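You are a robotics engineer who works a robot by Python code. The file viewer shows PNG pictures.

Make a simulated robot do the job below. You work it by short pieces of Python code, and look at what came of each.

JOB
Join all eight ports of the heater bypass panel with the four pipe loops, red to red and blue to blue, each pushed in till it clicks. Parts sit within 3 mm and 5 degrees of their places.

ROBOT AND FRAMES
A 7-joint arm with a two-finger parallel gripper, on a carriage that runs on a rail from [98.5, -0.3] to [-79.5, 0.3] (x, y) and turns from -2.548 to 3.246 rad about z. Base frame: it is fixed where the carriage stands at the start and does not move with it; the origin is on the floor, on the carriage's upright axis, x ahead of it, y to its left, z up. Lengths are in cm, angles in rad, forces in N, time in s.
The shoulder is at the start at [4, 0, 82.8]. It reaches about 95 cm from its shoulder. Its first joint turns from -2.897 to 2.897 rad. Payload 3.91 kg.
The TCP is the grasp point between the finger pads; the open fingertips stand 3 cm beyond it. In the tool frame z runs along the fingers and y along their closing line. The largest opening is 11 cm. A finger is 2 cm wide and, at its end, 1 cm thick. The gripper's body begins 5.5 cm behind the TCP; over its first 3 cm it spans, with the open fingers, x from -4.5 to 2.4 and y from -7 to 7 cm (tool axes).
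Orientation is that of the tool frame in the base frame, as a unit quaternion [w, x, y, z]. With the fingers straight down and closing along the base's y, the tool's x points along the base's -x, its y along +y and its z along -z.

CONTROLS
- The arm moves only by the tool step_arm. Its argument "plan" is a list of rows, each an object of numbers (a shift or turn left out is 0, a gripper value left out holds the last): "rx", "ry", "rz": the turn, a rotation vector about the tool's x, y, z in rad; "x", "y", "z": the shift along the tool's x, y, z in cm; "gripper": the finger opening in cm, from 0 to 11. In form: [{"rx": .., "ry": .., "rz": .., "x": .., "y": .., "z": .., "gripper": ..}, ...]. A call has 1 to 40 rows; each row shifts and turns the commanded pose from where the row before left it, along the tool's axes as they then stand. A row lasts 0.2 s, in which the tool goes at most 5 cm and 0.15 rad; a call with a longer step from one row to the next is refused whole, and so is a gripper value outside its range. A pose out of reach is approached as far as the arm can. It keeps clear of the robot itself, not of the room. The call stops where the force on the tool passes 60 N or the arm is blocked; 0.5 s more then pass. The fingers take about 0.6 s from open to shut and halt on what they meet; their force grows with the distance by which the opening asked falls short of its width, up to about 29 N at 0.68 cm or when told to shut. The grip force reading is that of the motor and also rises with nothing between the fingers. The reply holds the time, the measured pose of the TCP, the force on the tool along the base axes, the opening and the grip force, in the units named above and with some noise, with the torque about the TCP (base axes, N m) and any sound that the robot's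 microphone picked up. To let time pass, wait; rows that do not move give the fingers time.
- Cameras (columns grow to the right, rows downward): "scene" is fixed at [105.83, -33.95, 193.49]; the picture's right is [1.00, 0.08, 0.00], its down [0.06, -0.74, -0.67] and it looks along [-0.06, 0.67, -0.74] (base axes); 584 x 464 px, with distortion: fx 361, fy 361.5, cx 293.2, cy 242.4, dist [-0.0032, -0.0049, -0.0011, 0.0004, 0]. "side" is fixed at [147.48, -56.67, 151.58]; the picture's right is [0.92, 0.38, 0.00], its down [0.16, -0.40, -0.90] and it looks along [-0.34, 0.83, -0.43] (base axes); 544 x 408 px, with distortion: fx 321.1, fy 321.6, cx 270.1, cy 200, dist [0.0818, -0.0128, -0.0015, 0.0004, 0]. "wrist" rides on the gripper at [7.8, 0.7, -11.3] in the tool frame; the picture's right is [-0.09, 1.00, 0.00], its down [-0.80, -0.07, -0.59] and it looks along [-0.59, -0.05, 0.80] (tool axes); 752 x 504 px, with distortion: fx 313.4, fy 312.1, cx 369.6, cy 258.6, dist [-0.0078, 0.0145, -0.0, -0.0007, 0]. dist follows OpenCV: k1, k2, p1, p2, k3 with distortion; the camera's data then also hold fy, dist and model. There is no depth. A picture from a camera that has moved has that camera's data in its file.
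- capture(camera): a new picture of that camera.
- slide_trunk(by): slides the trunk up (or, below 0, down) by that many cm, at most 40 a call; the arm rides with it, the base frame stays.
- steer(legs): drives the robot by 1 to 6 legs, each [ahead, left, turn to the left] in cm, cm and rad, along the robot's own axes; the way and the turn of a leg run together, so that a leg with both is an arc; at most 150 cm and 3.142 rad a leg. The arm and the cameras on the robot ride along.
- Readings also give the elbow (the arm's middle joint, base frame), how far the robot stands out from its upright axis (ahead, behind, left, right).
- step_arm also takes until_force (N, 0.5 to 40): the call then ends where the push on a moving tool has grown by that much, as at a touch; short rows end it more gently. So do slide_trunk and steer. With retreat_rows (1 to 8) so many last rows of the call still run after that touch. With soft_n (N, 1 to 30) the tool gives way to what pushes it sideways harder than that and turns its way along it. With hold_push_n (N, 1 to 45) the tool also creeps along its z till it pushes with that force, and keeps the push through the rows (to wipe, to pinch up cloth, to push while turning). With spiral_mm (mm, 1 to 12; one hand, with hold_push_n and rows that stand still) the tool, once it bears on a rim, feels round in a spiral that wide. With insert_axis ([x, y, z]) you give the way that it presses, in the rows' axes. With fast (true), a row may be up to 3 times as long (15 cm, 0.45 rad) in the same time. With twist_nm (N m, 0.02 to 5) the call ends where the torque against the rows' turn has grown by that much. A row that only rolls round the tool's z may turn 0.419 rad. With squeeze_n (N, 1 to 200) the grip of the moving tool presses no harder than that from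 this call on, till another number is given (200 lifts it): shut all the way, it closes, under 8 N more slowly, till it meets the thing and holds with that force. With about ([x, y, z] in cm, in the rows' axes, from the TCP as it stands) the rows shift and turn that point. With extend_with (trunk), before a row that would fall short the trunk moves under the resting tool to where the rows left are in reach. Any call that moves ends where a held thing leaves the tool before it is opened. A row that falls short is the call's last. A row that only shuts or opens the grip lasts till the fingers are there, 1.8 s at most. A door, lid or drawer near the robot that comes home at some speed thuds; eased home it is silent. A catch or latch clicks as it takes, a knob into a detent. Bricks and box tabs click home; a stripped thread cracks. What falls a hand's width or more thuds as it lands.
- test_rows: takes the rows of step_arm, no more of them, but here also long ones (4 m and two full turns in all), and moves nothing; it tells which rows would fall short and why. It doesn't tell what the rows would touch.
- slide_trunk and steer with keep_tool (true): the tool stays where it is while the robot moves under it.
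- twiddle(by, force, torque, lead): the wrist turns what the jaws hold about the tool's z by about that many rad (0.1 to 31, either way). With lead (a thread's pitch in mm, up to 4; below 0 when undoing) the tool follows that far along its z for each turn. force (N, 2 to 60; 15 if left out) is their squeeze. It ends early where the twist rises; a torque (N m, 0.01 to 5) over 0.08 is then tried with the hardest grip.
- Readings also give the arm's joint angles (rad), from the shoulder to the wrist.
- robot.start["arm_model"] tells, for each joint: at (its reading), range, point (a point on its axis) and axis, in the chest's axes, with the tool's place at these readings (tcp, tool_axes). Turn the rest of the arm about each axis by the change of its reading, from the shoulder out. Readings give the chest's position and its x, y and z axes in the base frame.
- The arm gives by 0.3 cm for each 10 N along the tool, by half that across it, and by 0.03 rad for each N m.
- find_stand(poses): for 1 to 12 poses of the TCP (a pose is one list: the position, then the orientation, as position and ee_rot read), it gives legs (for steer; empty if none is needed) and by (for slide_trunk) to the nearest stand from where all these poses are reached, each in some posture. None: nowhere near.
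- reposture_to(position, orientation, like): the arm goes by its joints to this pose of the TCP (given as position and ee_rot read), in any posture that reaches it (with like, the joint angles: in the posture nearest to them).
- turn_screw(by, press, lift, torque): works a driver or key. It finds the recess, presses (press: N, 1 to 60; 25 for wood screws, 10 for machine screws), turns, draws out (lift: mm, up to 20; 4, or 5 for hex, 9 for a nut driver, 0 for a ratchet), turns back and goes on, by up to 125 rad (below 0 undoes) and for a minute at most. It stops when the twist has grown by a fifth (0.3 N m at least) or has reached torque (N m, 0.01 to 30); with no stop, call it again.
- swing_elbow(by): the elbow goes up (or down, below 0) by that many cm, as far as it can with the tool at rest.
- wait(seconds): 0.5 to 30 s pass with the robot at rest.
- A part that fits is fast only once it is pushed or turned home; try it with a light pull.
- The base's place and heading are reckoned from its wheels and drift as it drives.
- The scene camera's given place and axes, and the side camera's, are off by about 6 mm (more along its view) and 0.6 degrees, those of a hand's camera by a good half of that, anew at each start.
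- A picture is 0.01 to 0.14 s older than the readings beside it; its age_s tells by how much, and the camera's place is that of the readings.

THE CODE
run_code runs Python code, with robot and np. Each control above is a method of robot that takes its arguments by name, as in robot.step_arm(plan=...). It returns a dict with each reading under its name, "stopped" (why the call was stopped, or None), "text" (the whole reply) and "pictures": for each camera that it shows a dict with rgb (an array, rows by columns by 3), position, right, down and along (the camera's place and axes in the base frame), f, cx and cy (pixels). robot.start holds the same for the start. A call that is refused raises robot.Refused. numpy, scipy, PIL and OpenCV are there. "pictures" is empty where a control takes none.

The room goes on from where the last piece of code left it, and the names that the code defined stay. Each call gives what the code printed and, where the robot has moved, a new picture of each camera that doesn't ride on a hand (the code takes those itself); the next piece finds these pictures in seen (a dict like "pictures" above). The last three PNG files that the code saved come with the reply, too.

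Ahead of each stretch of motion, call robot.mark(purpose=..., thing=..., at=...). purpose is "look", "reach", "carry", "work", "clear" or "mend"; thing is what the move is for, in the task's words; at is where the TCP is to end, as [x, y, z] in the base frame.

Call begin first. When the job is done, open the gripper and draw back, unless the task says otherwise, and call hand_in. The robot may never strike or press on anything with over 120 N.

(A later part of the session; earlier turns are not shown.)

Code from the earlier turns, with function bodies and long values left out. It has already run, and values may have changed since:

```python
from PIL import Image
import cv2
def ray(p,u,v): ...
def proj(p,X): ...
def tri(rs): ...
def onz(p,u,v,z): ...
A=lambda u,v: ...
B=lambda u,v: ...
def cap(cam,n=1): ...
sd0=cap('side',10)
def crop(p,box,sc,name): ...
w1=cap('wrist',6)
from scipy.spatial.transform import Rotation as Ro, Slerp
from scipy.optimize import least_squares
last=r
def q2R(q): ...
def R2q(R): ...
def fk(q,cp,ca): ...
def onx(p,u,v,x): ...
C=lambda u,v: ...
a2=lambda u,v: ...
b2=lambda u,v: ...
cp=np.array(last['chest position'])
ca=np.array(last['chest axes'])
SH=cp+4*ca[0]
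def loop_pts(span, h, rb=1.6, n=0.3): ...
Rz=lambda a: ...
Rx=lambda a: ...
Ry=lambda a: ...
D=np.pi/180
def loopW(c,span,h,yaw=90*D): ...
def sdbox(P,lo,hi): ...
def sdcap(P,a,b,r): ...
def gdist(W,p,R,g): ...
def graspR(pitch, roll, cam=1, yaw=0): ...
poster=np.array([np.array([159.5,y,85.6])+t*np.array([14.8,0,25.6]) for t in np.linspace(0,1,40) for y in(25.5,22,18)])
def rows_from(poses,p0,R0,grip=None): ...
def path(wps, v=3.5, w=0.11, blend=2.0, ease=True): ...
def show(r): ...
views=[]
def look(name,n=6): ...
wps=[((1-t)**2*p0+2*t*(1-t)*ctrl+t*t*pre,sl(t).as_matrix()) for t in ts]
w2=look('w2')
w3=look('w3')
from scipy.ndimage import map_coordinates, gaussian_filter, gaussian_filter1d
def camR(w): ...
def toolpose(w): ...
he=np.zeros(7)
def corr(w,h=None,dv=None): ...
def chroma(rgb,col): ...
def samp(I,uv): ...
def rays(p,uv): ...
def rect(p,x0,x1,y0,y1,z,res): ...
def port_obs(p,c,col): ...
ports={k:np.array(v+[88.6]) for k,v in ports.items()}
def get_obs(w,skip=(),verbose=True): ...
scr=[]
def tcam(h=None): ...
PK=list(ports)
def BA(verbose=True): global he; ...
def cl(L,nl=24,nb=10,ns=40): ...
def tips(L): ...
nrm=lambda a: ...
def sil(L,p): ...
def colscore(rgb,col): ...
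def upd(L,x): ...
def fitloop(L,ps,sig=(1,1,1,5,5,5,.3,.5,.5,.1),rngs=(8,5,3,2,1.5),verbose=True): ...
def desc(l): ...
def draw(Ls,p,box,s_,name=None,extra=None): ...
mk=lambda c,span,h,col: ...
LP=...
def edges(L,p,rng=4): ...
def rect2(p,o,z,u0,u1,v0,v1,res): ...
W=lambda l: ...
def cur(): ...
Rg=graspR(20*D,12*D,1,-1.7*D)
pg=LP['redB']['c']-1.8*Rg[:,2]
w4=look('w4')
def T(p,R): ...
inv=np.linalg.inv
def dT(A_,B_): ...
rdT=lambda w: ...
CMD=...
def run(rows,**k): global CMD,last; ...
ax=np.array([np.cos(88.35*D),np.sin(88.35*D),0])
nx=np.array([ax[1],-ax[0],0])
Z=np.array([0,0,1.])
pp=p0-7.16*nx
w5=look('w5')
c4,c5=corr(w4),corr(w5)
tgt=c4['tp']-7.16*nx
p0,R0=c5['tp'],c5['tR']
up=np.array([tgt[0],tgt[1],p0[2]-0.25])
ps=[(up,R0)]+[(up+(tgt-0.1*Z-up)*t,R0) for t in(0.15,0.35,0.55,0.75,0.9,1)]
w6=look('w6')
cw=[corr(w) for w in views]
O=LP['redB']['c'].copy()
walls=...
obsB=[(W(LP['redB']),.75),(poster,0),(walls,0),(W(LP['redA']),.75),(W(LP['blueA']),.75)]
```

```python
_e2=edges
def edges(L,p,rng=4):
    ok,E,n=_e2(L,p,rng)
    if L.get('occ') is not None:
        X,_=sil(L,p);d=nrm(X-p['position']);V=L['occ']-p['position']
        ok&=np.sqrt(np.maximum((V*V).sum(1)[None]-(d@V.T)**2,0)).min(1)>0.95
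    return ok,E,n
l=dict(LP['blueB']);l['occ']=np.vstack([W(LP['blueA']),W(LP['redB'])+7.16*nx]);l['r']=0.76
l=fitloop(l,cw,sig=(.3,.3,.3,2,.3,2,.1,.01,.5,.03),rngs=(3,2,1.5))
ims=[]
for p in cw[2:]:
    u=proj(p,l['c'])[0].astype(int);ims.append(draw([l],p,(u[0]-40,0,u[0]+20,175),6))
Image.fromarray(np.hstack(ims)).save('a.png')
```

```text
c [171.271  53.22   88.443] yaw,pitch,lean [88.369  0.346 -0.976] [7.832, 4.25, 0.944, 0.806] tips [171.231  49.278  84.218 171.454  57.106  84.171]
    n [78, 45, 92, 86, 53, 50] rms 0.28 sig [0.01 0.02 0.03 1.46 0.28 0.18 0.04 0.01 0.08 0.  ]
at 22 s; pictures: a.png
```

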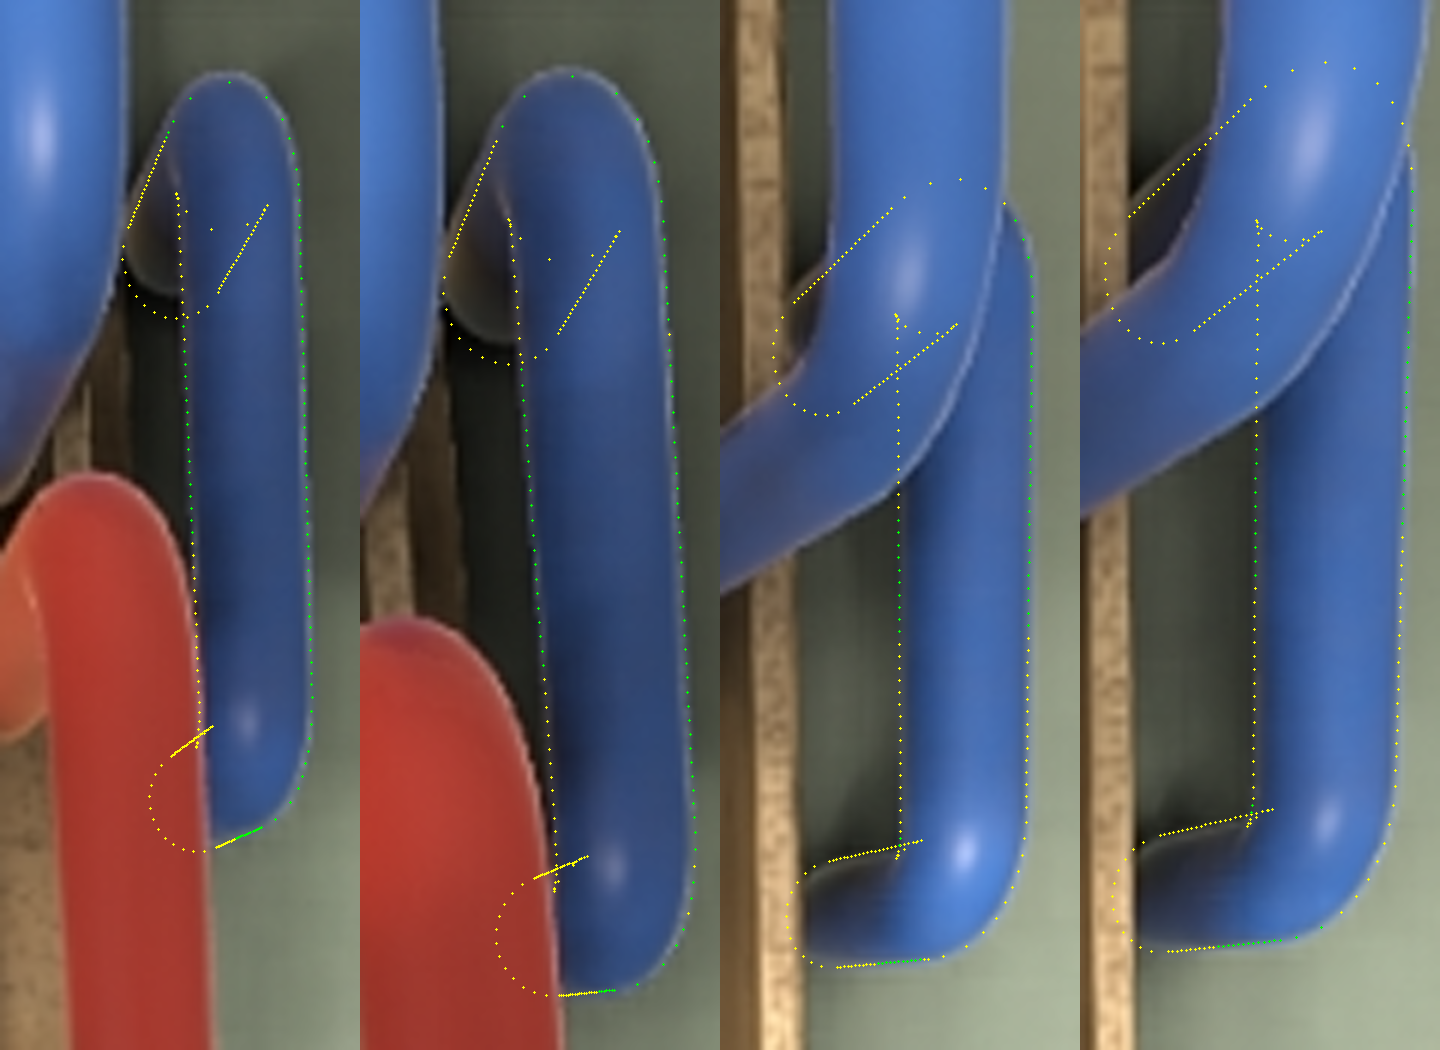

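```python
l.update(span=7.97,rb=1.15,r=0.76,occ=None);LP['blueB']=l
BIAS=np.array([-0.08,0.05,-0.07])
def cmd(): return CMD[:3,3]+BIAS,CMD[:3,:3].copy()
def clear(ps,obs,g):
    return np.min([[gdist(X,p,R,g).min()-rr for X,rr in obs] for p,R in ps],0).round(2)
Rg=graspR(35*D,21*D,1,-1.65*D);G=LP['blueB']['c']-1.0*ax;pg=G-2.0*Rg[:,2]+0.08*Rg[:,1]
app=nrm(-Rg[:,2]+(Rg[:,2]@nx)*nx);pre=pg+3.0*app
p0,R0=cmd();pa=p0-4*R0[:,2]
Rm=Slerp([0,1],Ro.from_matrix([R0,Rg]))(0.8).as_matrix()
wps=[(p0,R0),(pa,R0),(np.array([164.5,44.2,101.8]),Slerp([0,1],Ro.from_matrix([R0,Rg]))(0.35).as_matrix()),(pg+10.5*app,Rm),(pg+6*app,Rg),(pre,Rg)]
c=clear(path(wps,v=0.5,w=0.11/6),obsB,2.9);print(c,clear([(pg,Rg)],obsB,2.35))
ps=path(wps,v=3.0);gr=[3.0]*4+[2.35]*(len(ps)-4)
print(len(ps),robot.test_rows(plan=rows_from(ps+[(pg,Rg),(pg+[0,-4,14],Rg)],p0,R0))['text'])
assert c.min()>0.3
robot.mark(purpose="clear",thing="tall red pipe loop",at=[float(x) for x in pa])
run([dict(gripper=3.0)])
robot.mark(purpose="reach",thing="short blue pipe loop",at=[float(x) for x in pg])
run(rows_from(ps,p0,R0,grip=gr))
w7=look('w7');get_obs(w7)
```

```text
[0.56 8.51 1.04 8.35 1.58] [ 1.25 10.12 -0.01  6.79  0.51]
10 every row is in reach
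pos [159.95, 45.1, 97.74] F [-0.1, 1.2, 0.0] T [-0.01, 0.01, 0.01] gap 2.96 0.1 q [-0.024, 0.897, -0.199, 1.192, 0.485, 0.738, 1.859] chest [98.33, -0.32, 109.75] stop None
   >> mean force: [0.14, -0.01, 0.16]
   >> joints allow a turn about the tool's z of: [1.396, -5.585]
   actual-cmd [-0.022  0.067 -0.025] [ 0.047  0.05  -0.014]
pos [170.82, 49.38, 92.43] F [-0.2, 0.3, 0.2] T [0.01, -0.02, 0.01] gap 2.4 0.0 q [0.143, 1.26, -0.033, 0.684, 0.618, 0.668, 1.627] chest [98.33, -0.32, 109.75] stop None
   >> joints allow a turn about the tool's z of: [1.396, -5.061]
   actual-cmd [-0.088 -0.054  0.022] [-0.273  0.231 -0.199]
at 25 s; pictures: scene, side, w7.png
```

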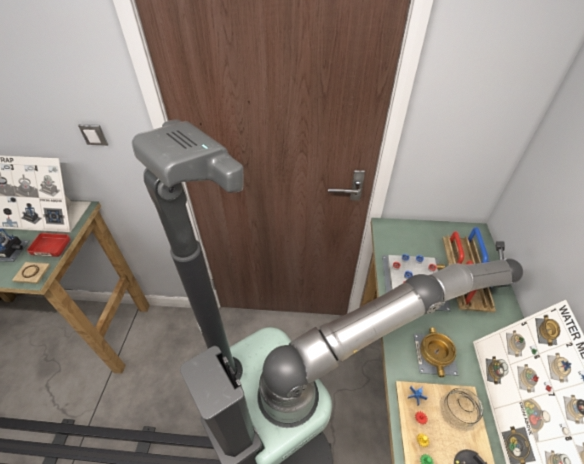

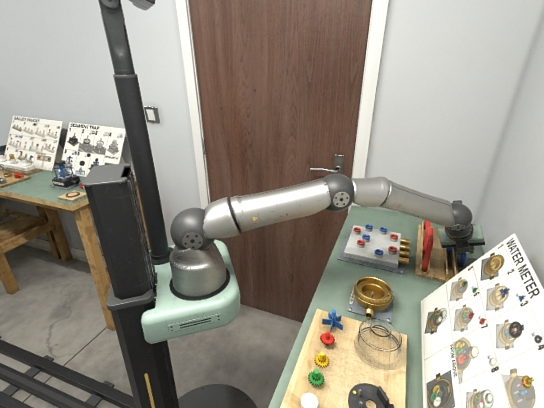

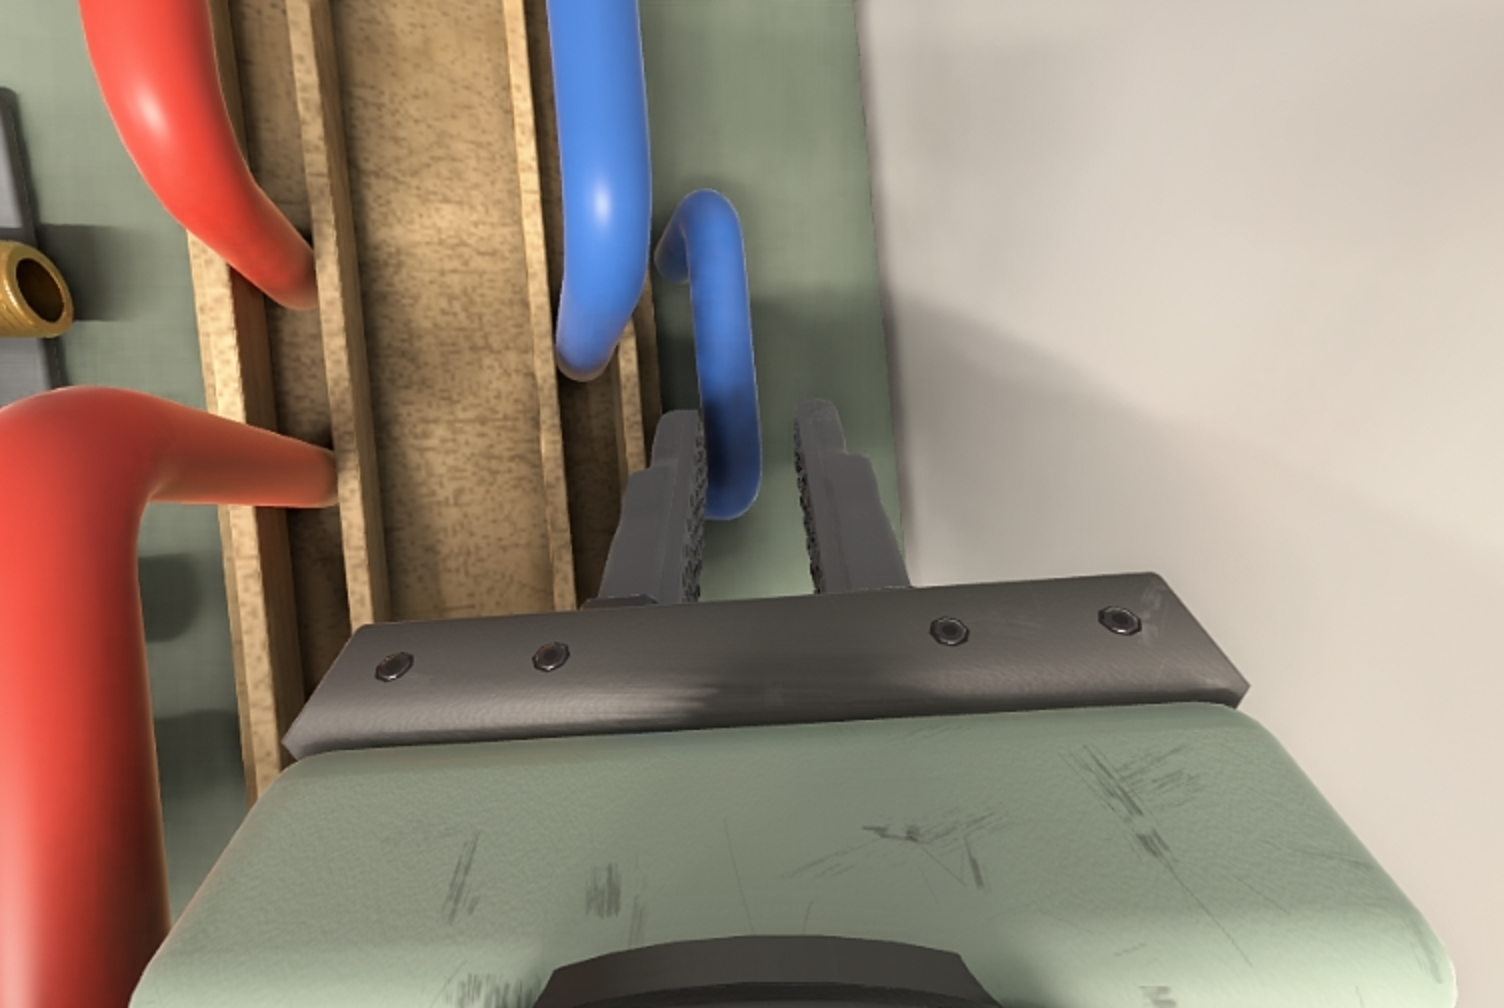

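```python
c7=corr(w7)
l=dict(LP['blueB']);l['h']=4.1
l=fitloop(l,[c7],sig=(.3,.3,.02,2,.1,1,.02,.01,.2,.01),rngs=(4,3,2,1.5))
print('tool',c7['tp'],'pre',pre)
def ony(p,u,v,y):
    o,d=ray(p,u,v);return o+d*(y-o[1])/d[1]
for n,uv,y in[('tipL',(268,211.5),-5.5),('tipR',(481,194),5.5),('tipL far',(276.5,240),-5.5),('tipR far',(477.5,226),5.5)]:print(n,ony(tcam(),*uv,y))
tipbox=np.array([[x,y*sg,z] for sg in(-1,1) for x in(1,) for y in np.linspace(1.2,2.2,6) for z in(3,)]+[[1,y*sg,z] for sg in(-1,1) for y in(1.2,2.2) for z in np.arange(-3,3,.5)])
draw([l,LP['blueA'],LP['redB']],c7,(260,80,460,300),5,'a.png',extra=np.vstack([tipbox@c7['tR'].T+c7['tp'],walls[walls[:,2]>87.5]]));
```

```text
c [171.721  53.621  88.446] yaw,pitch,lean [87.966  0.329 -1.483] [7.969, 4.1, 1.066, 0.771] tips [171.685  49.612  84.37  171.968  57.576  84.325]
    n [97] rms 0.31 sig [0.01 0.02 0.02 1.7  0.1  0.18 0.02 0.01 0.08 0.01]
tool [170.637  49.185  92.494] pre [170.645  49.289  92.402]
tipL [ 0.768 -5.5    3.36 ]
tipR [0.734 5.5   3.452]
tipL far [-0.975 -5.5    3.291]
tipR far [-1.087  5.5    3.327]
at 25 s; pictures: a.png
```

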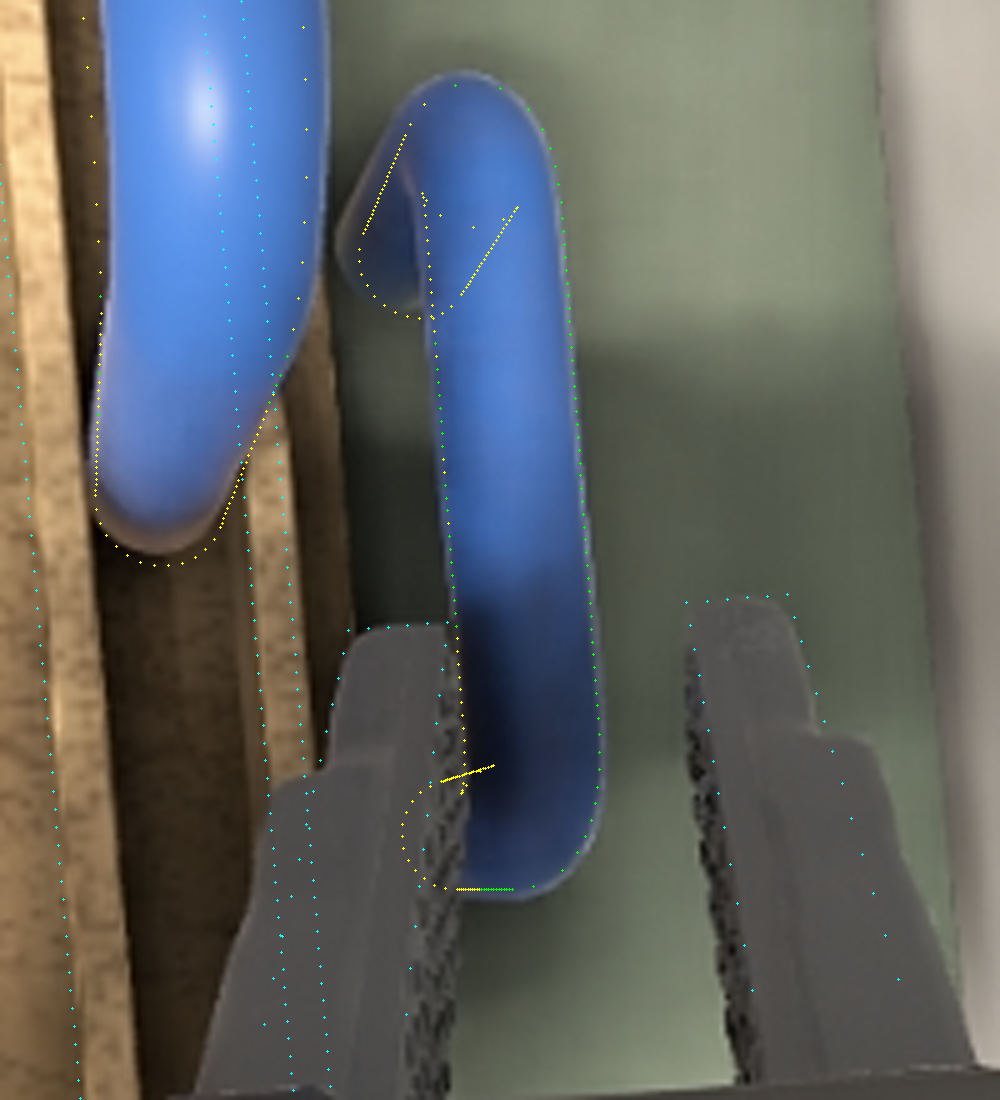

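```python
print(w7['rd']['position'],w7['rd']['ee_rot'],R2q(Rg),R2q(c7['tR']),w7['age_s'])
for w in views:
    rd=w['rd'];pf,Rf,_=fk(rd['joint angles'],cp,ca)
    print(w['name'],'cam-rd',*dT(T(*toolpose(w)),rdT(w)),'fk-rd',*dT(T(pf,Rf),rdT(w)))
ims=[rect2(corr(w),O,85.5,-10,7,-3,17,0.035) for w in(w3,w4,w7)]
ims2=[rect2(corr(w),O,87.56,-10,7,-3,17,0.035) for w in(w3,w4,w7)]
Image.fromarray(np.vstack([np.hstack(ims),np.hstack(ims2)])).save('a.png')
def hp(im):
    g=np.log(im.astype(np.float32).mean(2)+5);return gaussian_filter(g,1.5)-gaussian_filter(g,8)
def match(pa,pb,z,u,v,du=1.0,dv=1.0,m=0.9):
    a=hp(rect2(pa,O,z,u-du,u+du,v-dv,v+dv,0.02));b=hp(rect2(pb,O,z,u-du-m,u+du+m,v-dv-m,v+dv+m,0.02))
    r=cv2.matchTemplate(b,a,cv2.TM_CCOEFF_NORMED);_,mx,_,loc=cv2.minMaxLoc(r)
    return np.array([loc[0]*.02-m,m-loc[1]*.02]),round(mx,2)
for v in(0,2,4,6,8,10,12):
    print(v,[match(corr(w4),corr(w),85.5,-3.7,v) for w in(w3,w5,w6,w7)])
```

```text
[170.82, 49.38, 92.43] [-0.081, 0.636, 0.692, 0.331] [-0.08138589633669964, 0.6343788747471544, 0.692773845285184, 0.333172895717503] [-0.08068974413529881, 0.6364430804302029, 0.6922987899796706, 0.33038122821458615] 0.045
w1 cam-rd [-0.002 -0.175  0.033] [-0.057  0.065  0.032] fk-rd [ 0.007 -0.02  -0.053] [-0.038  0.149 -0.01 ]
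w2 cam-rd [-0.122 -0.011  0.011] [-0.009 -0.171 -0.09 ] fk-rd [-0.043 -0.076 -0.072] [ 0.029 -0.032 -0.235]
w3 cam-rd [-0.018  0.022  0.108] [0.064 0.086 0.056] fk-rd [ 0.041 -0.122  0.096] [ 0.042 -0.028 -0.188]
w4 cam-rd [ 0.005 -0.13  -0.082] [-0.078  0.023  0.106] fk-rd [ 0.137 -0.168  0.056] [ 0.056 -0.027 -0.105]
w5 cam-rd [ 0.061  0.124 -0.107] [0.02  0.006 0.147] fk-rd [-0.013  0.01  -0.166] [-0.049  0.084  0.038]
w6 cam-rd [-0.062 -0.045 -0.063] [-0.114  0.109  0.134] fk-rd [0.003 0.019 0.031] [-0.009  0.014  0.055]
w7 cam-rd [-0.183 -0.195  0.064] [-0.087  0.035 -0.019] fk-rd [-0.153 -0.073  0.016] [ 0.069  0.037 -0.151]
0 [(array([0.04, 0.04]), 0.95), (array([ 0.3 , -0.54]), 0.3), (array([-0.44, -0.36]), 0.31), (array([-0.06,  0.46]), 0.27)]
2 [(array([0.04, 0.04]), 0.93), (array([0.1 , 0.04]), 0.19), (array([0.04, 0.02]), 0.41), (array([0.1 , 0.04]), 0.89)]
4 [(array([0.02, 0.04]), 0.95), (array([0.26, 0.42]), 0.21), (array([0.04, 0.02]), 0.55), (array([0.1 , 0.06]), 0.95)]
6 [(array([0.02, 0.04]), 0.97), (array([0.02, 0.02]), 0.33), (array([0.04, 0.02]), 0.53), (array([0.1 , 0.08]), 0.96)]
8 [(array([0.02, 0.04]), 0.94), (array([0.04, 0.02]), 0.49), (array([0.04, 0.02]), 0.87), (array([0.1, 0.1]), 0.9)]
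10 [(array([0.02, 0.04]), 0.96), (array([0.04, 0.02]), 0.92), (array([0.04, 0.02]), 0.91), (array([0.08, 0.12]), 0.91)]
12 [(array([0.02, 0.04]), 0.93), (array([0.04, 0.02]), 0.93), (array([0.04, 0.02]), 0.94), (array([0.08, 0.14]), 0.92)]
at 25 s; pictures: a.png
```

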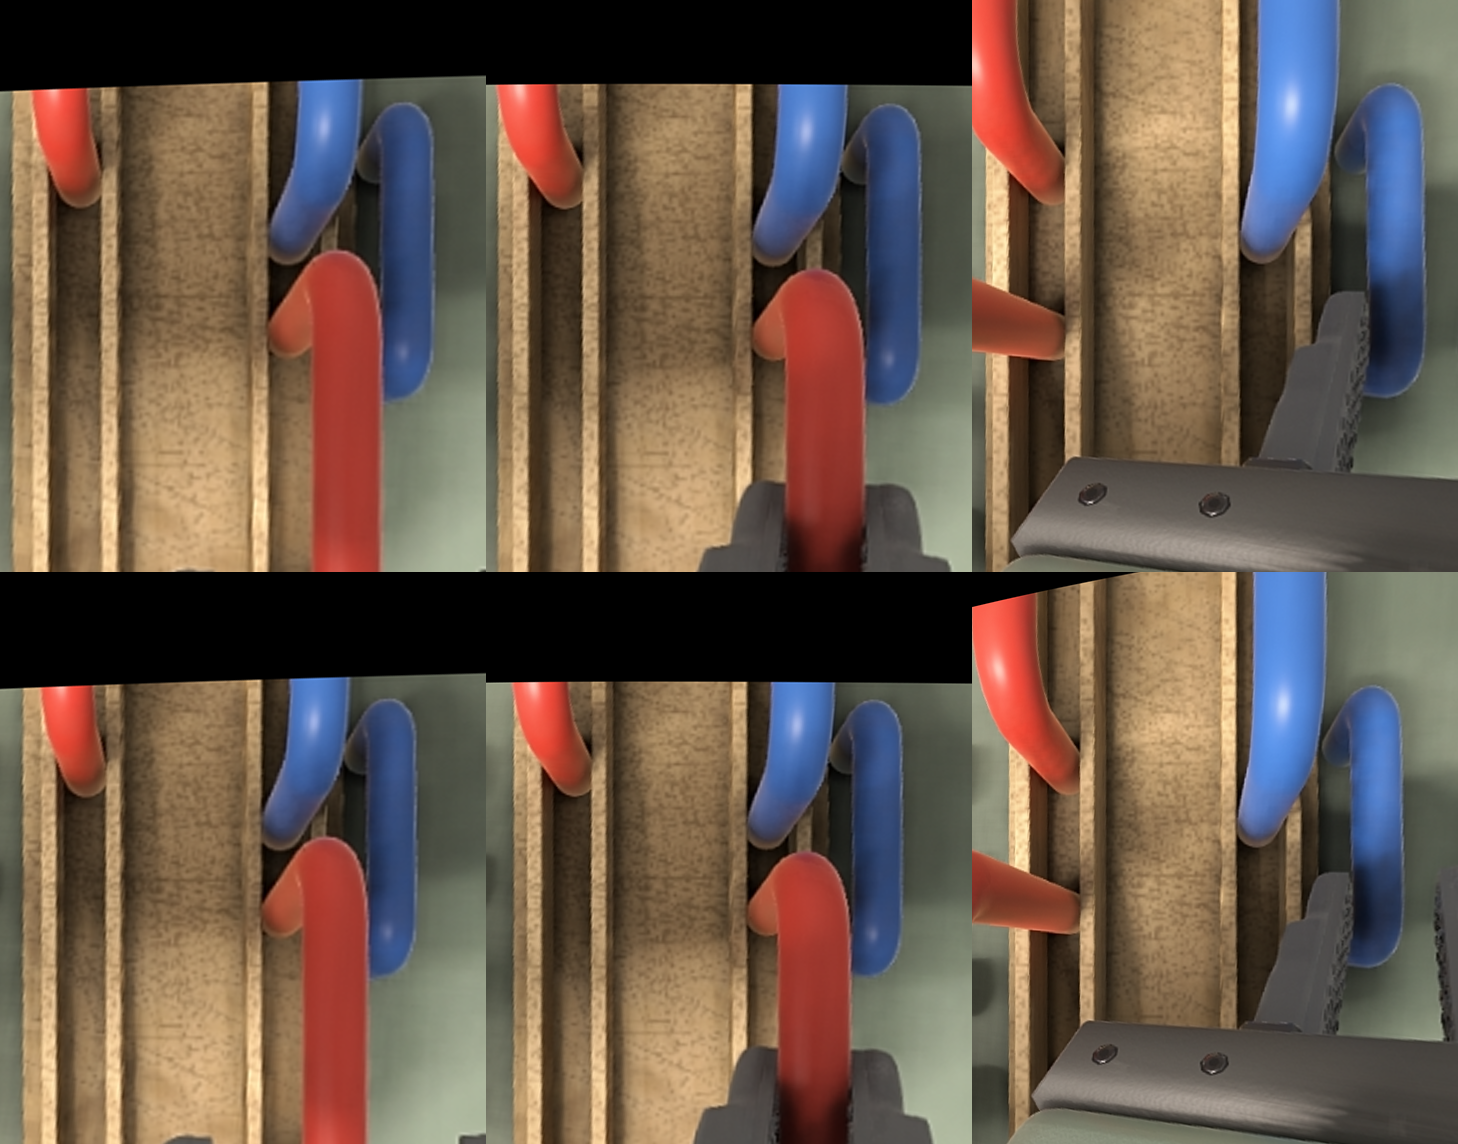

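```python
def match2(pa,pb,X,du=1.0,dv=1.0,m=0.5):
    a=hp(rect2(pa,X,X[2],-du,du-.001,-dv+.001,dv,0.02));b=hp(rect2(pb,X,X[2],-du-m,du+m-.001,-dv-m+.001,dv+m,0.02))
    r=cv2.matchTemplate(b,a,cv2.TM_CCOEFF_NORMED);_,mx,_,(i,j)=cv2.minMaxLoc(r)
    if mx<0.8 or min(i,j)<1 or i>=r.shape[1]-1 or j>=r.shape[0]-1:return None
    di=0.5*(r[j,i-1]-r[j,i+1])/(r[j,i-1]-2*r[j,i]+r[j,i+1]);dj=0.5*(r[j-1,i]-r[j+1,i])/(r[j-1,i]-2*r[j,i]+r[j+1,i])
    return proj(pb,X+((i+di)*.02-m)*nx+(m-(j+dj)*.02)*ax)[0]
FZ=85.55;FP=[];FR=[]
for u in(-4.4,-3.0):
    for v in(2.5,5,7.5,10,12.5):
        X=O+u*nx+v*ax;X[2]=FZ;FP.append(X);FR.append((w4,proj(corr(w4),X)[0]))
def get_tex(w):
    w['tex']={}
    for i,(ref,uv) in enumerate(FR):
        if ref is w:w['tex'][i]=uv;continue
        X=onz(corr(ref),*uv,FZ);u=proj(corr(w),X)[0]
        if not(15<u[0]<737 and 15<u[1]<300):continue
        o=match2(corr(ref),corr(w),X,0.7,1.0)
        if o is not None:w['tex'][i]=o
for w in views:get_tex(w);print(w['name'],len(w['tex']))
def BA(verbose=True):
    global he,FZ
    vs=[w for w in views if len(w.get('obs',{}))+len(w.get('tex',{}))>=2];nf=len(FP);n0=25+2*nf
    def unpack(x):
        return x[:7],{k:np.array([x[8+2*i],x[9+2*i],x[7]]) for i,k in enumerate(PK)},np.c_[x[25:n0].reshape(-1,2),np.full(nf,x[24])],x[n0:].reshape(-1,6)
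    def err(w,h,d,P,F):
        ob=w.get('obs',{});tx=w.get('tex',{})
        return proj(corr(w,h,d),np.array([P[k] for k in ob]+[F[i] for i in tx]))-np.array(list(ob.values())+list(tx.values()))
    mu=[]
    for w in vs:
        pf,Rf,_=fk(w['rd']['joint angles'],np.array([cp[0],cp[1],w['rd']['chest position'][2]]),ca);t=T(*toolpose(w))
        a=np.concatenate(dT(rdT(w),t));b=np.concatenate(dT(T(pf,Rf),t));b[3:]=a[3:]/2;mu.append((a+b)/3)
    mu=np.array(mu)
    def res(x):
        h,P,F,dv=unpack(x);r=[h[:3]/0.3,h[3:6]/0.35,h[6:]/0.2,((dv-mu)[:,:3]/0.05).ravel(),((dv-mu)[:,3:]/0.08).ravel()]
        S=np.array([onx(tcam(h),*u,2.4) for u in scr])
        r.append(np.array([S[0,1]+S[3,1],S[1,1]+S[2,1],S[0,2]-S[3,2],S[1,2]-S[2,2]])/0.012)
        for w,d in zip(vs,dv):r.append((err(w,h,d,P,F)/0.2).ravel())
        return np.concatenate(r)
    x0=np.concatenate([he,[ports['R1'][2]],np.concatenate([ports[k][:2] for k in PK]),[FZ],np.array(FP)[:,:2].ravel(),np.concatenate([w.get('dv',np.zeros(6)) for w in vs])])
    f=least_squares(lambda d:res(x0+d),np.zeros(len(x0)),loss='soft_l1',f_scale=2,max_nfev=8)
    he,P,F,dv=unpack(x0+f.x);ports.update(P);FP[:]=list(F);FZ=F[0,2]
    sig=np.sqrt(np.diag(np.linalg.inv(f.jac.T@f.jac)))
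    for w,d in zip(vs,dv):w['dv']=d
    if verbose:
        print('he',he,'\nsig',sig[:10],'cost',f.cost,len(f.fun)-len(x0),'FZ',FZ)
        for w,m in zip(vs,mu):print(w['name'],w['dv']-m,len(w.get('obs',{})),len(w.get('tex',{})),np.abs(err(w,he,w['dv'],P,F)).max().round(2))
        for a,b in(('B3','B1'),('R2','R1'),('B4','B2'),('R4','R3')):
            d=P[b]-P[a];print(a,b,(P[a]+P[b])/2,'span',np.linalg.norm(d).round(3),'yaw',(np.arctan2(d[1],d[0])/D).round(2))
BA()
cw=[corr(w) for w in views]
# edge profiles across the bar
for p,v in((cw[6],150),(cw[6],130)):
    print(p['rgb'][v,343:354].T,'\n',p['rgb'][v,368:381].T)
l=dict(LP['blueB']);l['occ']=np.vstack([W(LP['blueA']),W(LP['redB'])+7.16*nx]);l.update(c=np.array([171.25,53.3,88.95]),rb=1.5,h=4.3,R=Rz(88.3*D))
l=fitloop(l,cw,sig=(.3,.3,.3,2,.3,2,.02,.01,.5,.03),rngs=(6,4,3,2,1.5))
ims=[]
for p in cw[3:]:
    u=proj(p,l['c'])[0].astype(int);v0=max(0,u[1]-95);ims.append(draw([l],p,(u[0]-40,v0,u[0]+20,v0+180),6))
Image.fromarray(np.hstack(ims)).save('a.png')
```

```text
w1 0
w2 0
w3 10
w4 10
w5 4
w6 7
w7 10
he [ 0.219 -0.284  0.007 -0.24  -0.182 -0.147  0.013] 
sig [0.122 0.013 0.227 0.065 0.1   0.074 0.179 0.238 0.089 0.097] cost 18.887337635274655 108 FZ 85.64139612962796
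w1 [-0.002 -0.039  0.001 -0.045  0.038  0.021] 8 0 0.14
w2 [-0.027 -0.004  0.05   0.006 -0.041 -0.016] 7 0 0.24
w3 [-0.041  0.024 -0.009 -0.005  0.    -0.028] 3 10 0.35
w4 [0.026 0.029 0.018 0.002 0.013 0.014] 3 10 0.1
w5 [ 0.003  0.013 -0.005 -0.018  0.018  0.018] 6 4 0.19
w6 [ 0.017  0.018 -0.038 -0.003 -0.015  0.081] 3 7 0.17
w7 [-0.142 -0.134 -0.057 -0.055  0.013 -0.008] 0 10 0.05
B3 B1 [141.192  53.403  88.899] span 7.97 yaw 90.04
R2 R1 [143.86   53.389  88.899] span 12.987 yaw 179.97
B4 B2 [146.345  49.214  88.899] span 15.956 yaw 90.0
R4 R3 [145.202  44.926  88.899] span 10.49 yaw 179.91
[[ 75  74  84  72  62  61  58  57  61  65  66]
 [ 78  77  90  85  83  89  90  92  98 104 106]
 [ 69  75 104 120 134 147 152 157 166 173 177]] 
 [[ 79  79  77  74  76  95 107  77  80  82  84  86  87]
 [119 117 113 108 104 114 118  83  85  86  88  90  92]
 [189 186 179 171 158 152 134  81  74  74  75  76  78]]
[[ 62  70  60  56  55  56  59  61  63  66  68]
 [ 74  85  80  82  84  88  94  98 102 107 111]
 [107 125 128 135 141 148 157 164 171 178 184]] 
 [[ 76  74  76  89 130 106 112 114 113 114 117 120 123]
 [116 111 106 110 141 112 117 119 118 119 122 125 128]
 [185 176 164 151 159 108 102 101 100 101 103 106 109]]
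c [171.266  53.256  88.519] yaw,pitch,lean [87.675  0.264 -1.315] [7.954, 4.3, 1.153, 0.792] tips [171.202  49.258  84.239 171.525  57.205  84.202]
    n [74, 45, 92, 88, 55, 50, 2] rms 0.29 sig [0.01 0.02 0.03 1.25 0.28 0.17 0.02 0.01 0.07 0.  ]
at 25 s; pictures: a.png
```

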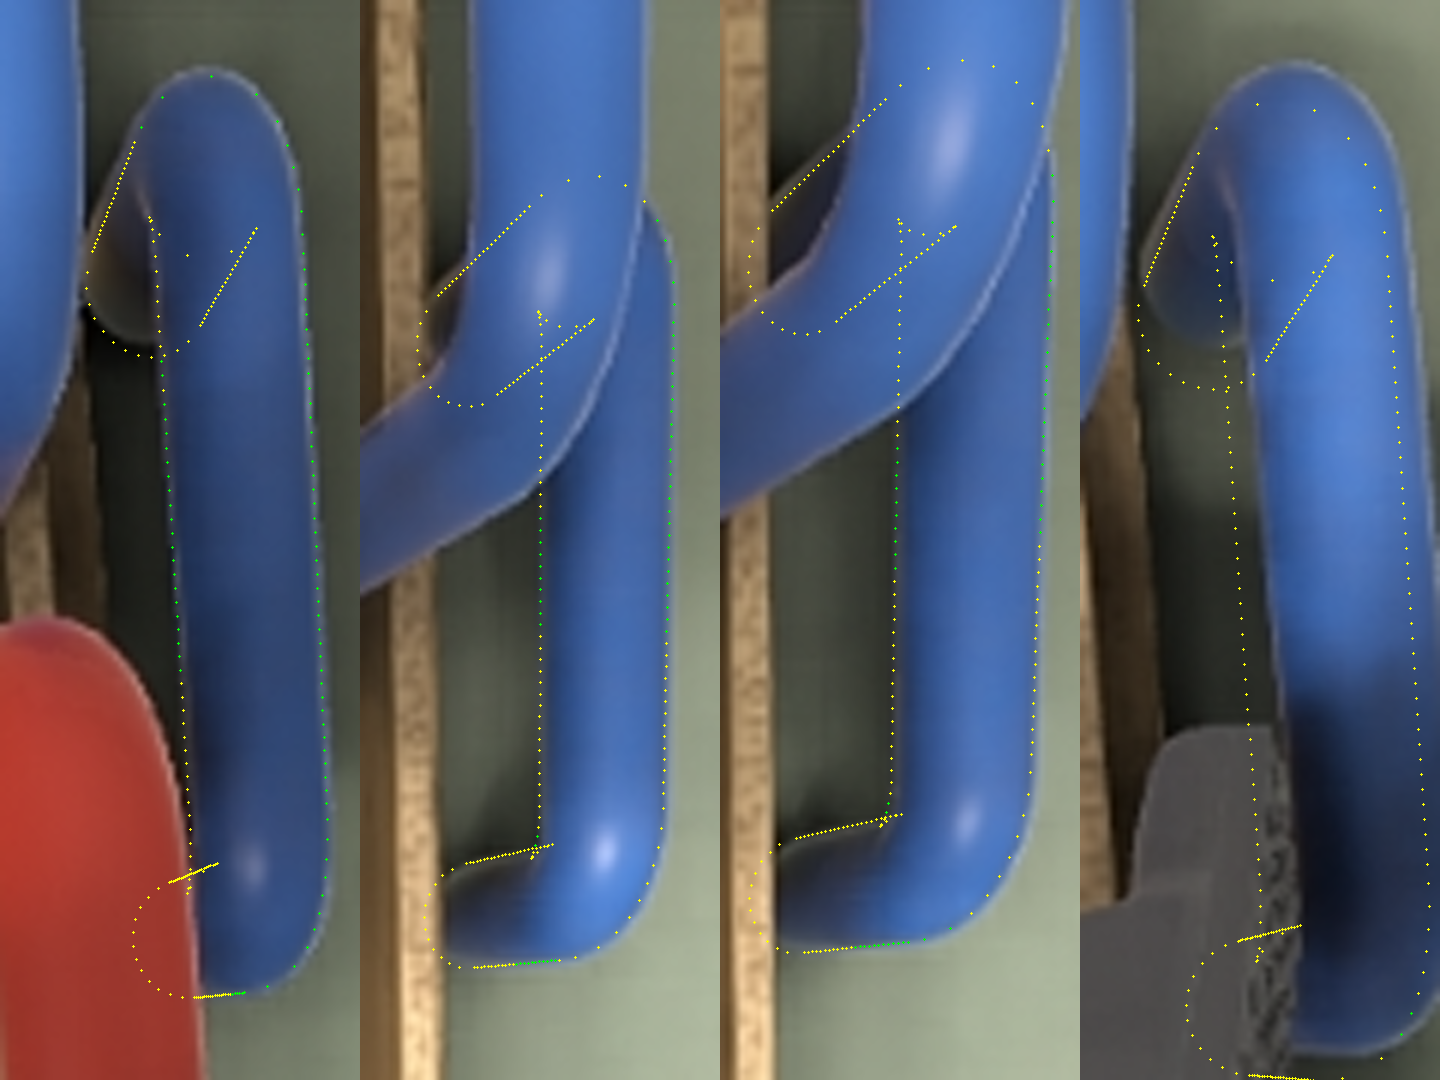

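```python
import time
ims=[]
for i in range(4):
    time.sleep(0.4);p=cap('wrist',1);print(p['position'],p['along'],p['age_s'])
    ims.append(cv2.resize(p['rgb'][80:280,300:400],None,fx=3,fy=3,interpolation=cv2.INTER_CUBIC))
ims.append(cv2.resize(w7['rgb'][80:280,300:400],None,fx=3,fy=3,interpolation=cv2.INTER_CUBIC))
Image.fromarray(np.hstack(ims)).save('a.png')
sd2=cap('side',8)
Image.fromarray(np.hstack([cv2.resize(p['rgb'][225:285,430:485],None,fx=12,fy=12,interpolation=cv2.INTER_CUBIC) for p in(sd0,sd2)])).save('b.png')
Image.fromarray(np.hstack([rect2(p,O,88.55,0,5.5,1.5,14,0.02) for p in cw[2:]])).save('c.png')
for p in cw:print(p['name'],p['position'])
```

```text
[166.39  49.31 105.58] [ 0.303 -0.037 -0.952] 0.045
[166.39  49.31 105.58] [ 0.303 -0.037 -0.952] 0.045
[166.39  49.31 105.58] [ 0.303 -0.037 -0.952] 0.045
[166.39  49.31 105.58] [ 0.303 -0.037 -0.952] 0.045
w1 [115.238  30.555 152.696]
w2 [138.548  44.099 123.833]
w3 [163.566  46.237 116.853]
w4 [164.877  48.729 111.031]
w5 [157.83   49.01  113.608]
w6 [157.748  48.848 110.997]
w7 [166.016  49.477 105.496]
at 25 s; pictures: a.png, b.png, c.png
```

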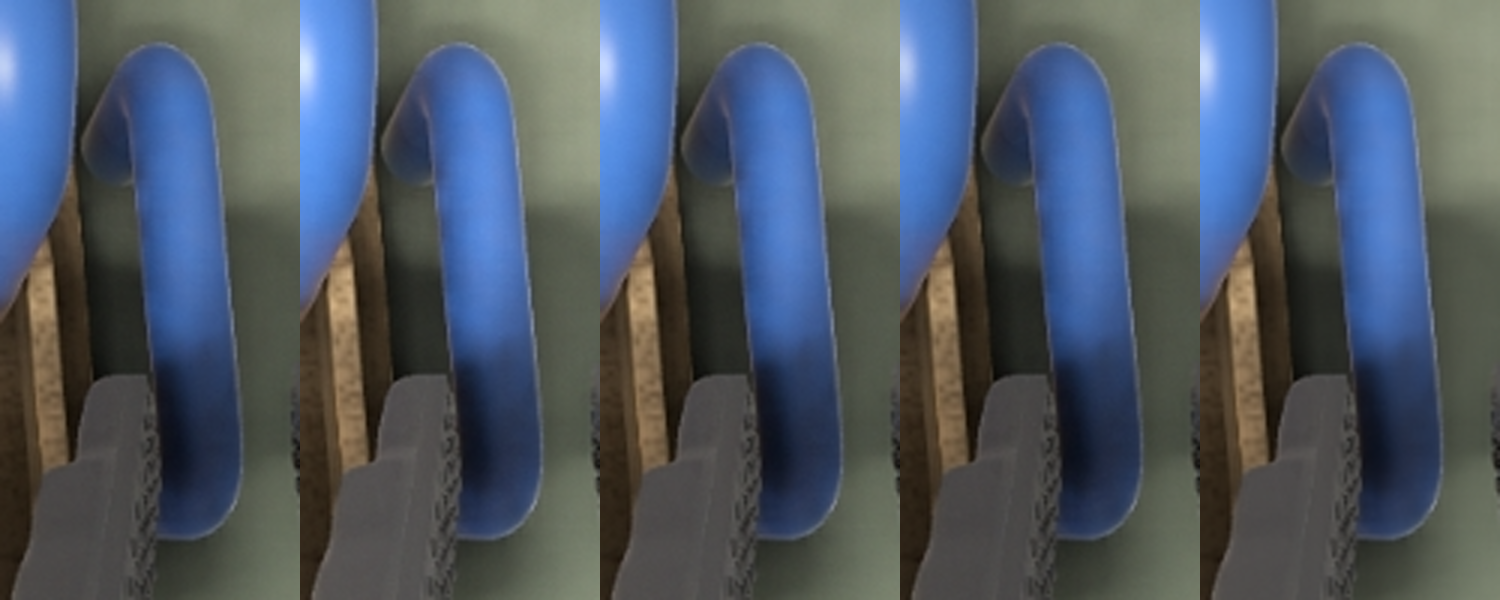

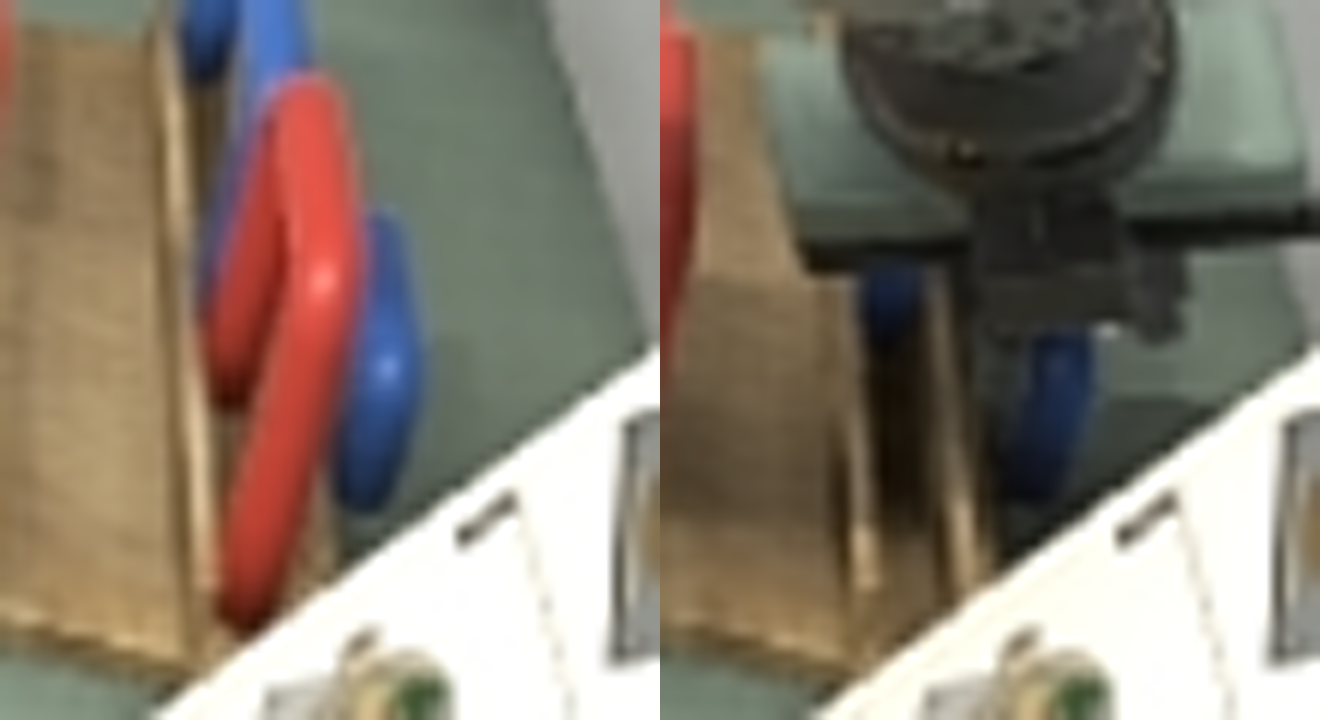

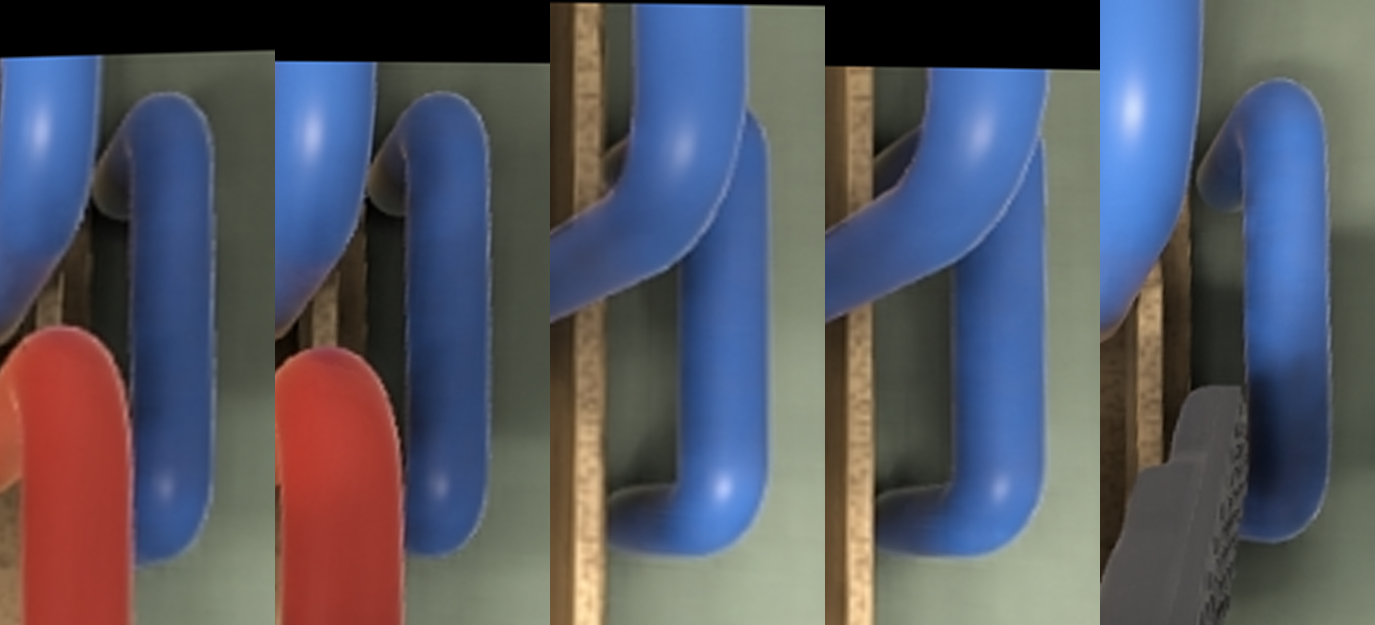

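```python
c7=corr(w7);p0,R0=c7['tp'],c7['tR']
G=np.array([171.266,53.256,88.55])+0.12*nx+(0.25-1.1)*ax
pg=G-2.0*Rg[:,2]+0.1*Rg[:,1]
d=Rg.T@(pg-p0);print(d)
ps=[(p0+Rg@(d*np.array([t,s_,t])),R0) for s_,t in((0.4,0.0),(0.8,0.05),(1,0.2),(1,0.45),(1,0.7),(1,0.9),(1,1))]
print(clear(ps,obsB,2.4))
robot.mark(purpose="reach",thing="short blue pipe loop",at=[float(x) for x in pg])
run(rows_from(ps,p0,R0),until_force=4)
w8=look('w8');get_tex(w8);print(len(w8['tex']))
```

```text
[ 0.471 -0.624  3.024]
[1.44 9.42 0.12 6.72 0.54]
pos [170.94, 51.39, 90.15] F [0.1, 0.0, -0.9] T [0.01, -0.01, -0.02] gap 2.4 0.0 q [0.115, 1.395, -0.072, 0.473, 0.597, 0.726, 1.712] chest [98.33, -0.32, 109.75] stop None
   >> joints allow a turn about the tool's z of: [1.396, -5.061]
   actual-cmd [-0.024  0.036 -0.06 ] [-0.32   0.166 -0.243]
8
at 27 s; pictures: scene, side, w8.png
```

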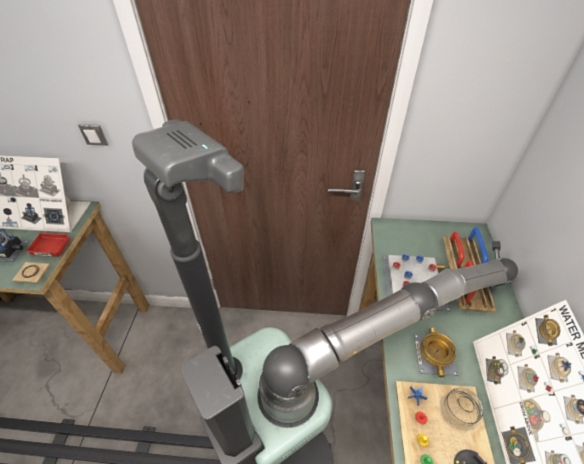

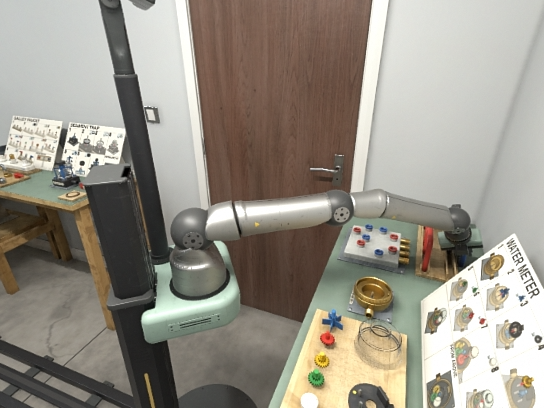

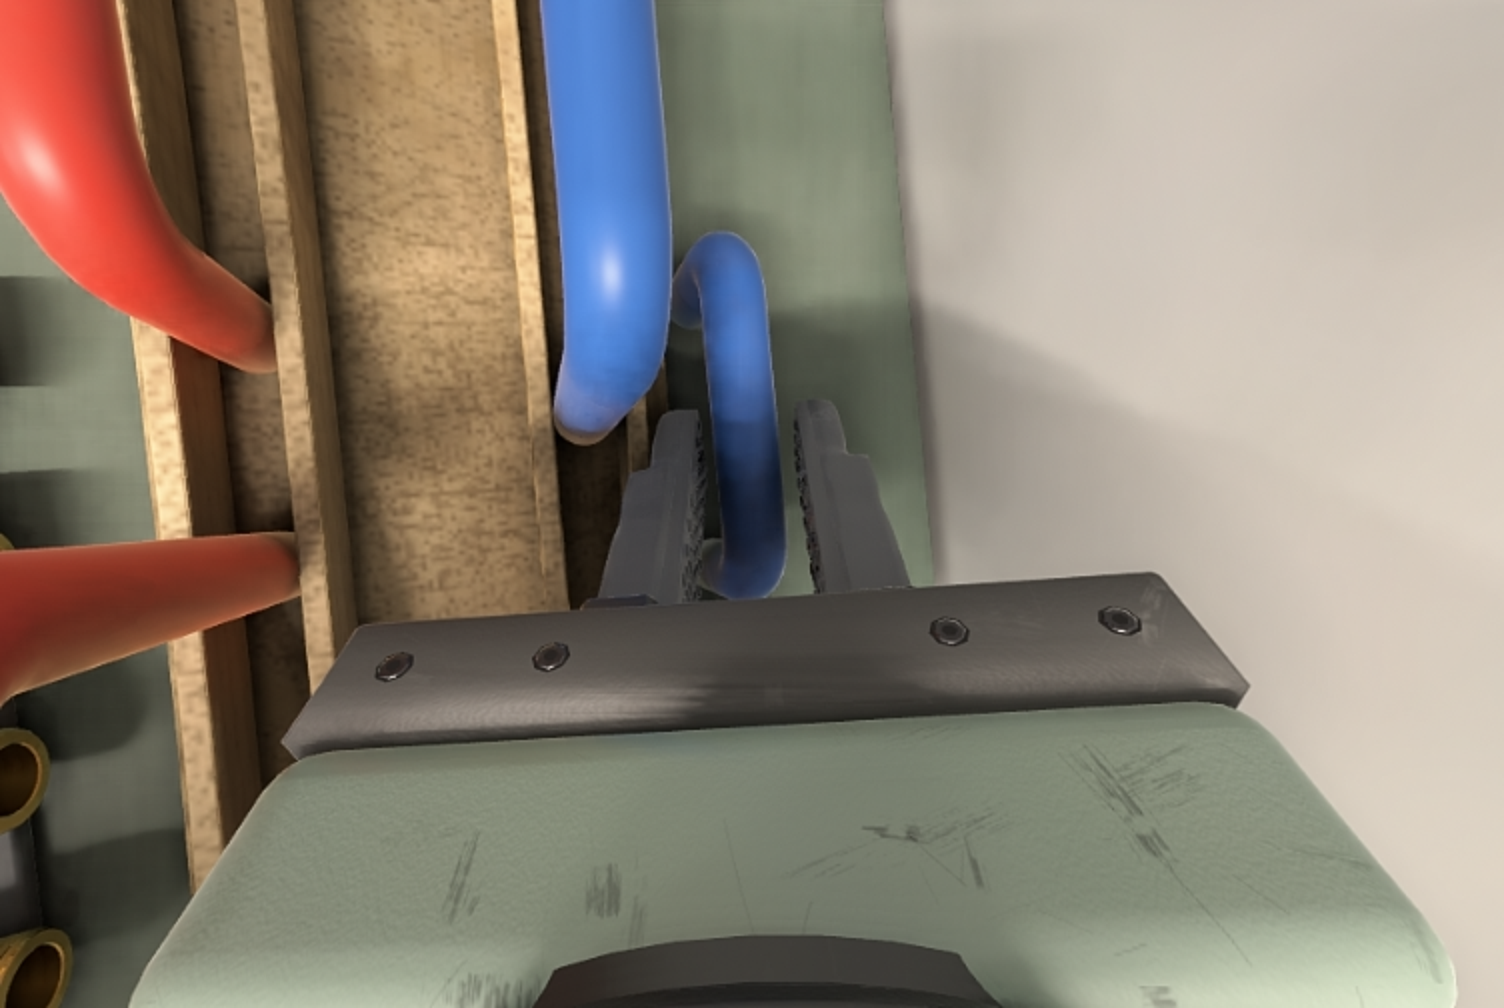

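```python
BA(False);c8=corr(w8);print(c8['tp'],pg)
l=dict(LP['blueB']);l.update(c=np.array([171.4,53.5,88.55]),h=4.1,rb=1.15,R=Rz(88.3*D),occ=W(LP['blueA']),zmin=0)
l8=fitloop(l,[c8],sig=(.3,.3,.02,.3,.1,2,.02,.2,.2,.03),rngs=(6,4,3,2,1.5))
print(c8['tR'].T@(l8['c']-1.1*ax-c8['tp']))
run([dict(gripper=0)])
w9=look('w9');get_tex(w9);BA(False);c9=corr(w9);print(c9['tp'])
l9=fitloop(l8,[c9],sig=(.3,.3,.02,2,.1,2,.01,.01,.01,.03),rngs=(4,3,2,1.5))
Image.fromarray(np.hstack([draw([l8],c8,(320,100,410,310),5),draw([l9],c9,(320,100,410,310),5)])).save('a.png')
```

```text
[170.934  51.346  90.114] [170.835  51.27   90.115]
c [171.49   53.539  88.549] yaw,pitch,lean [88.968 -0.004 -0.029] [7.965, 4.1, 1.19, 0.808] tips [171.42   49.558  84.448 171.564  57.522  84.449]
    n [91] rms 0.32 sig [0.01 0.02 0.02 0.3  0.1  0.19 0.02 0.2  0.06 0.01]
[-0.019 -0.098  1.977]
pos [170.95, 51.39, 90.16] F [0.2, 1.3, 0.5] T [0.0, 0.0, -0.03] gap 1.51 28.5 q [0.115, 1.395, -0.072, 0.473, 0.597, 0.726, 1.712] chest [98.34, -0.32, 109.75] stop None
   >> mean force: [-0.22, 0.24, -0.2]
   >> joints allow a turn about the tool's z of: [1.396, -5.061]
   actual-cmd [-0.009  0.036 -0.048] [-0.321  0.142 -0.243]
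[170.997  51.4    90.126]
c [171.602  53.577  88.553] yaw,pitch,lean [88.563 -0.008  0.325] [7.967, 4.1, 1.189, 0.832] tips [171.478  49.596  84.452 171.678  57.56   84.453]
    n [85] rms 0.31 sig [0.01 0.02 0.02 1.58 0.1  0.23 0.01 0.01 0.01 0.01]
at 28 s; pictures: scene, side, w9.png, a.png
```

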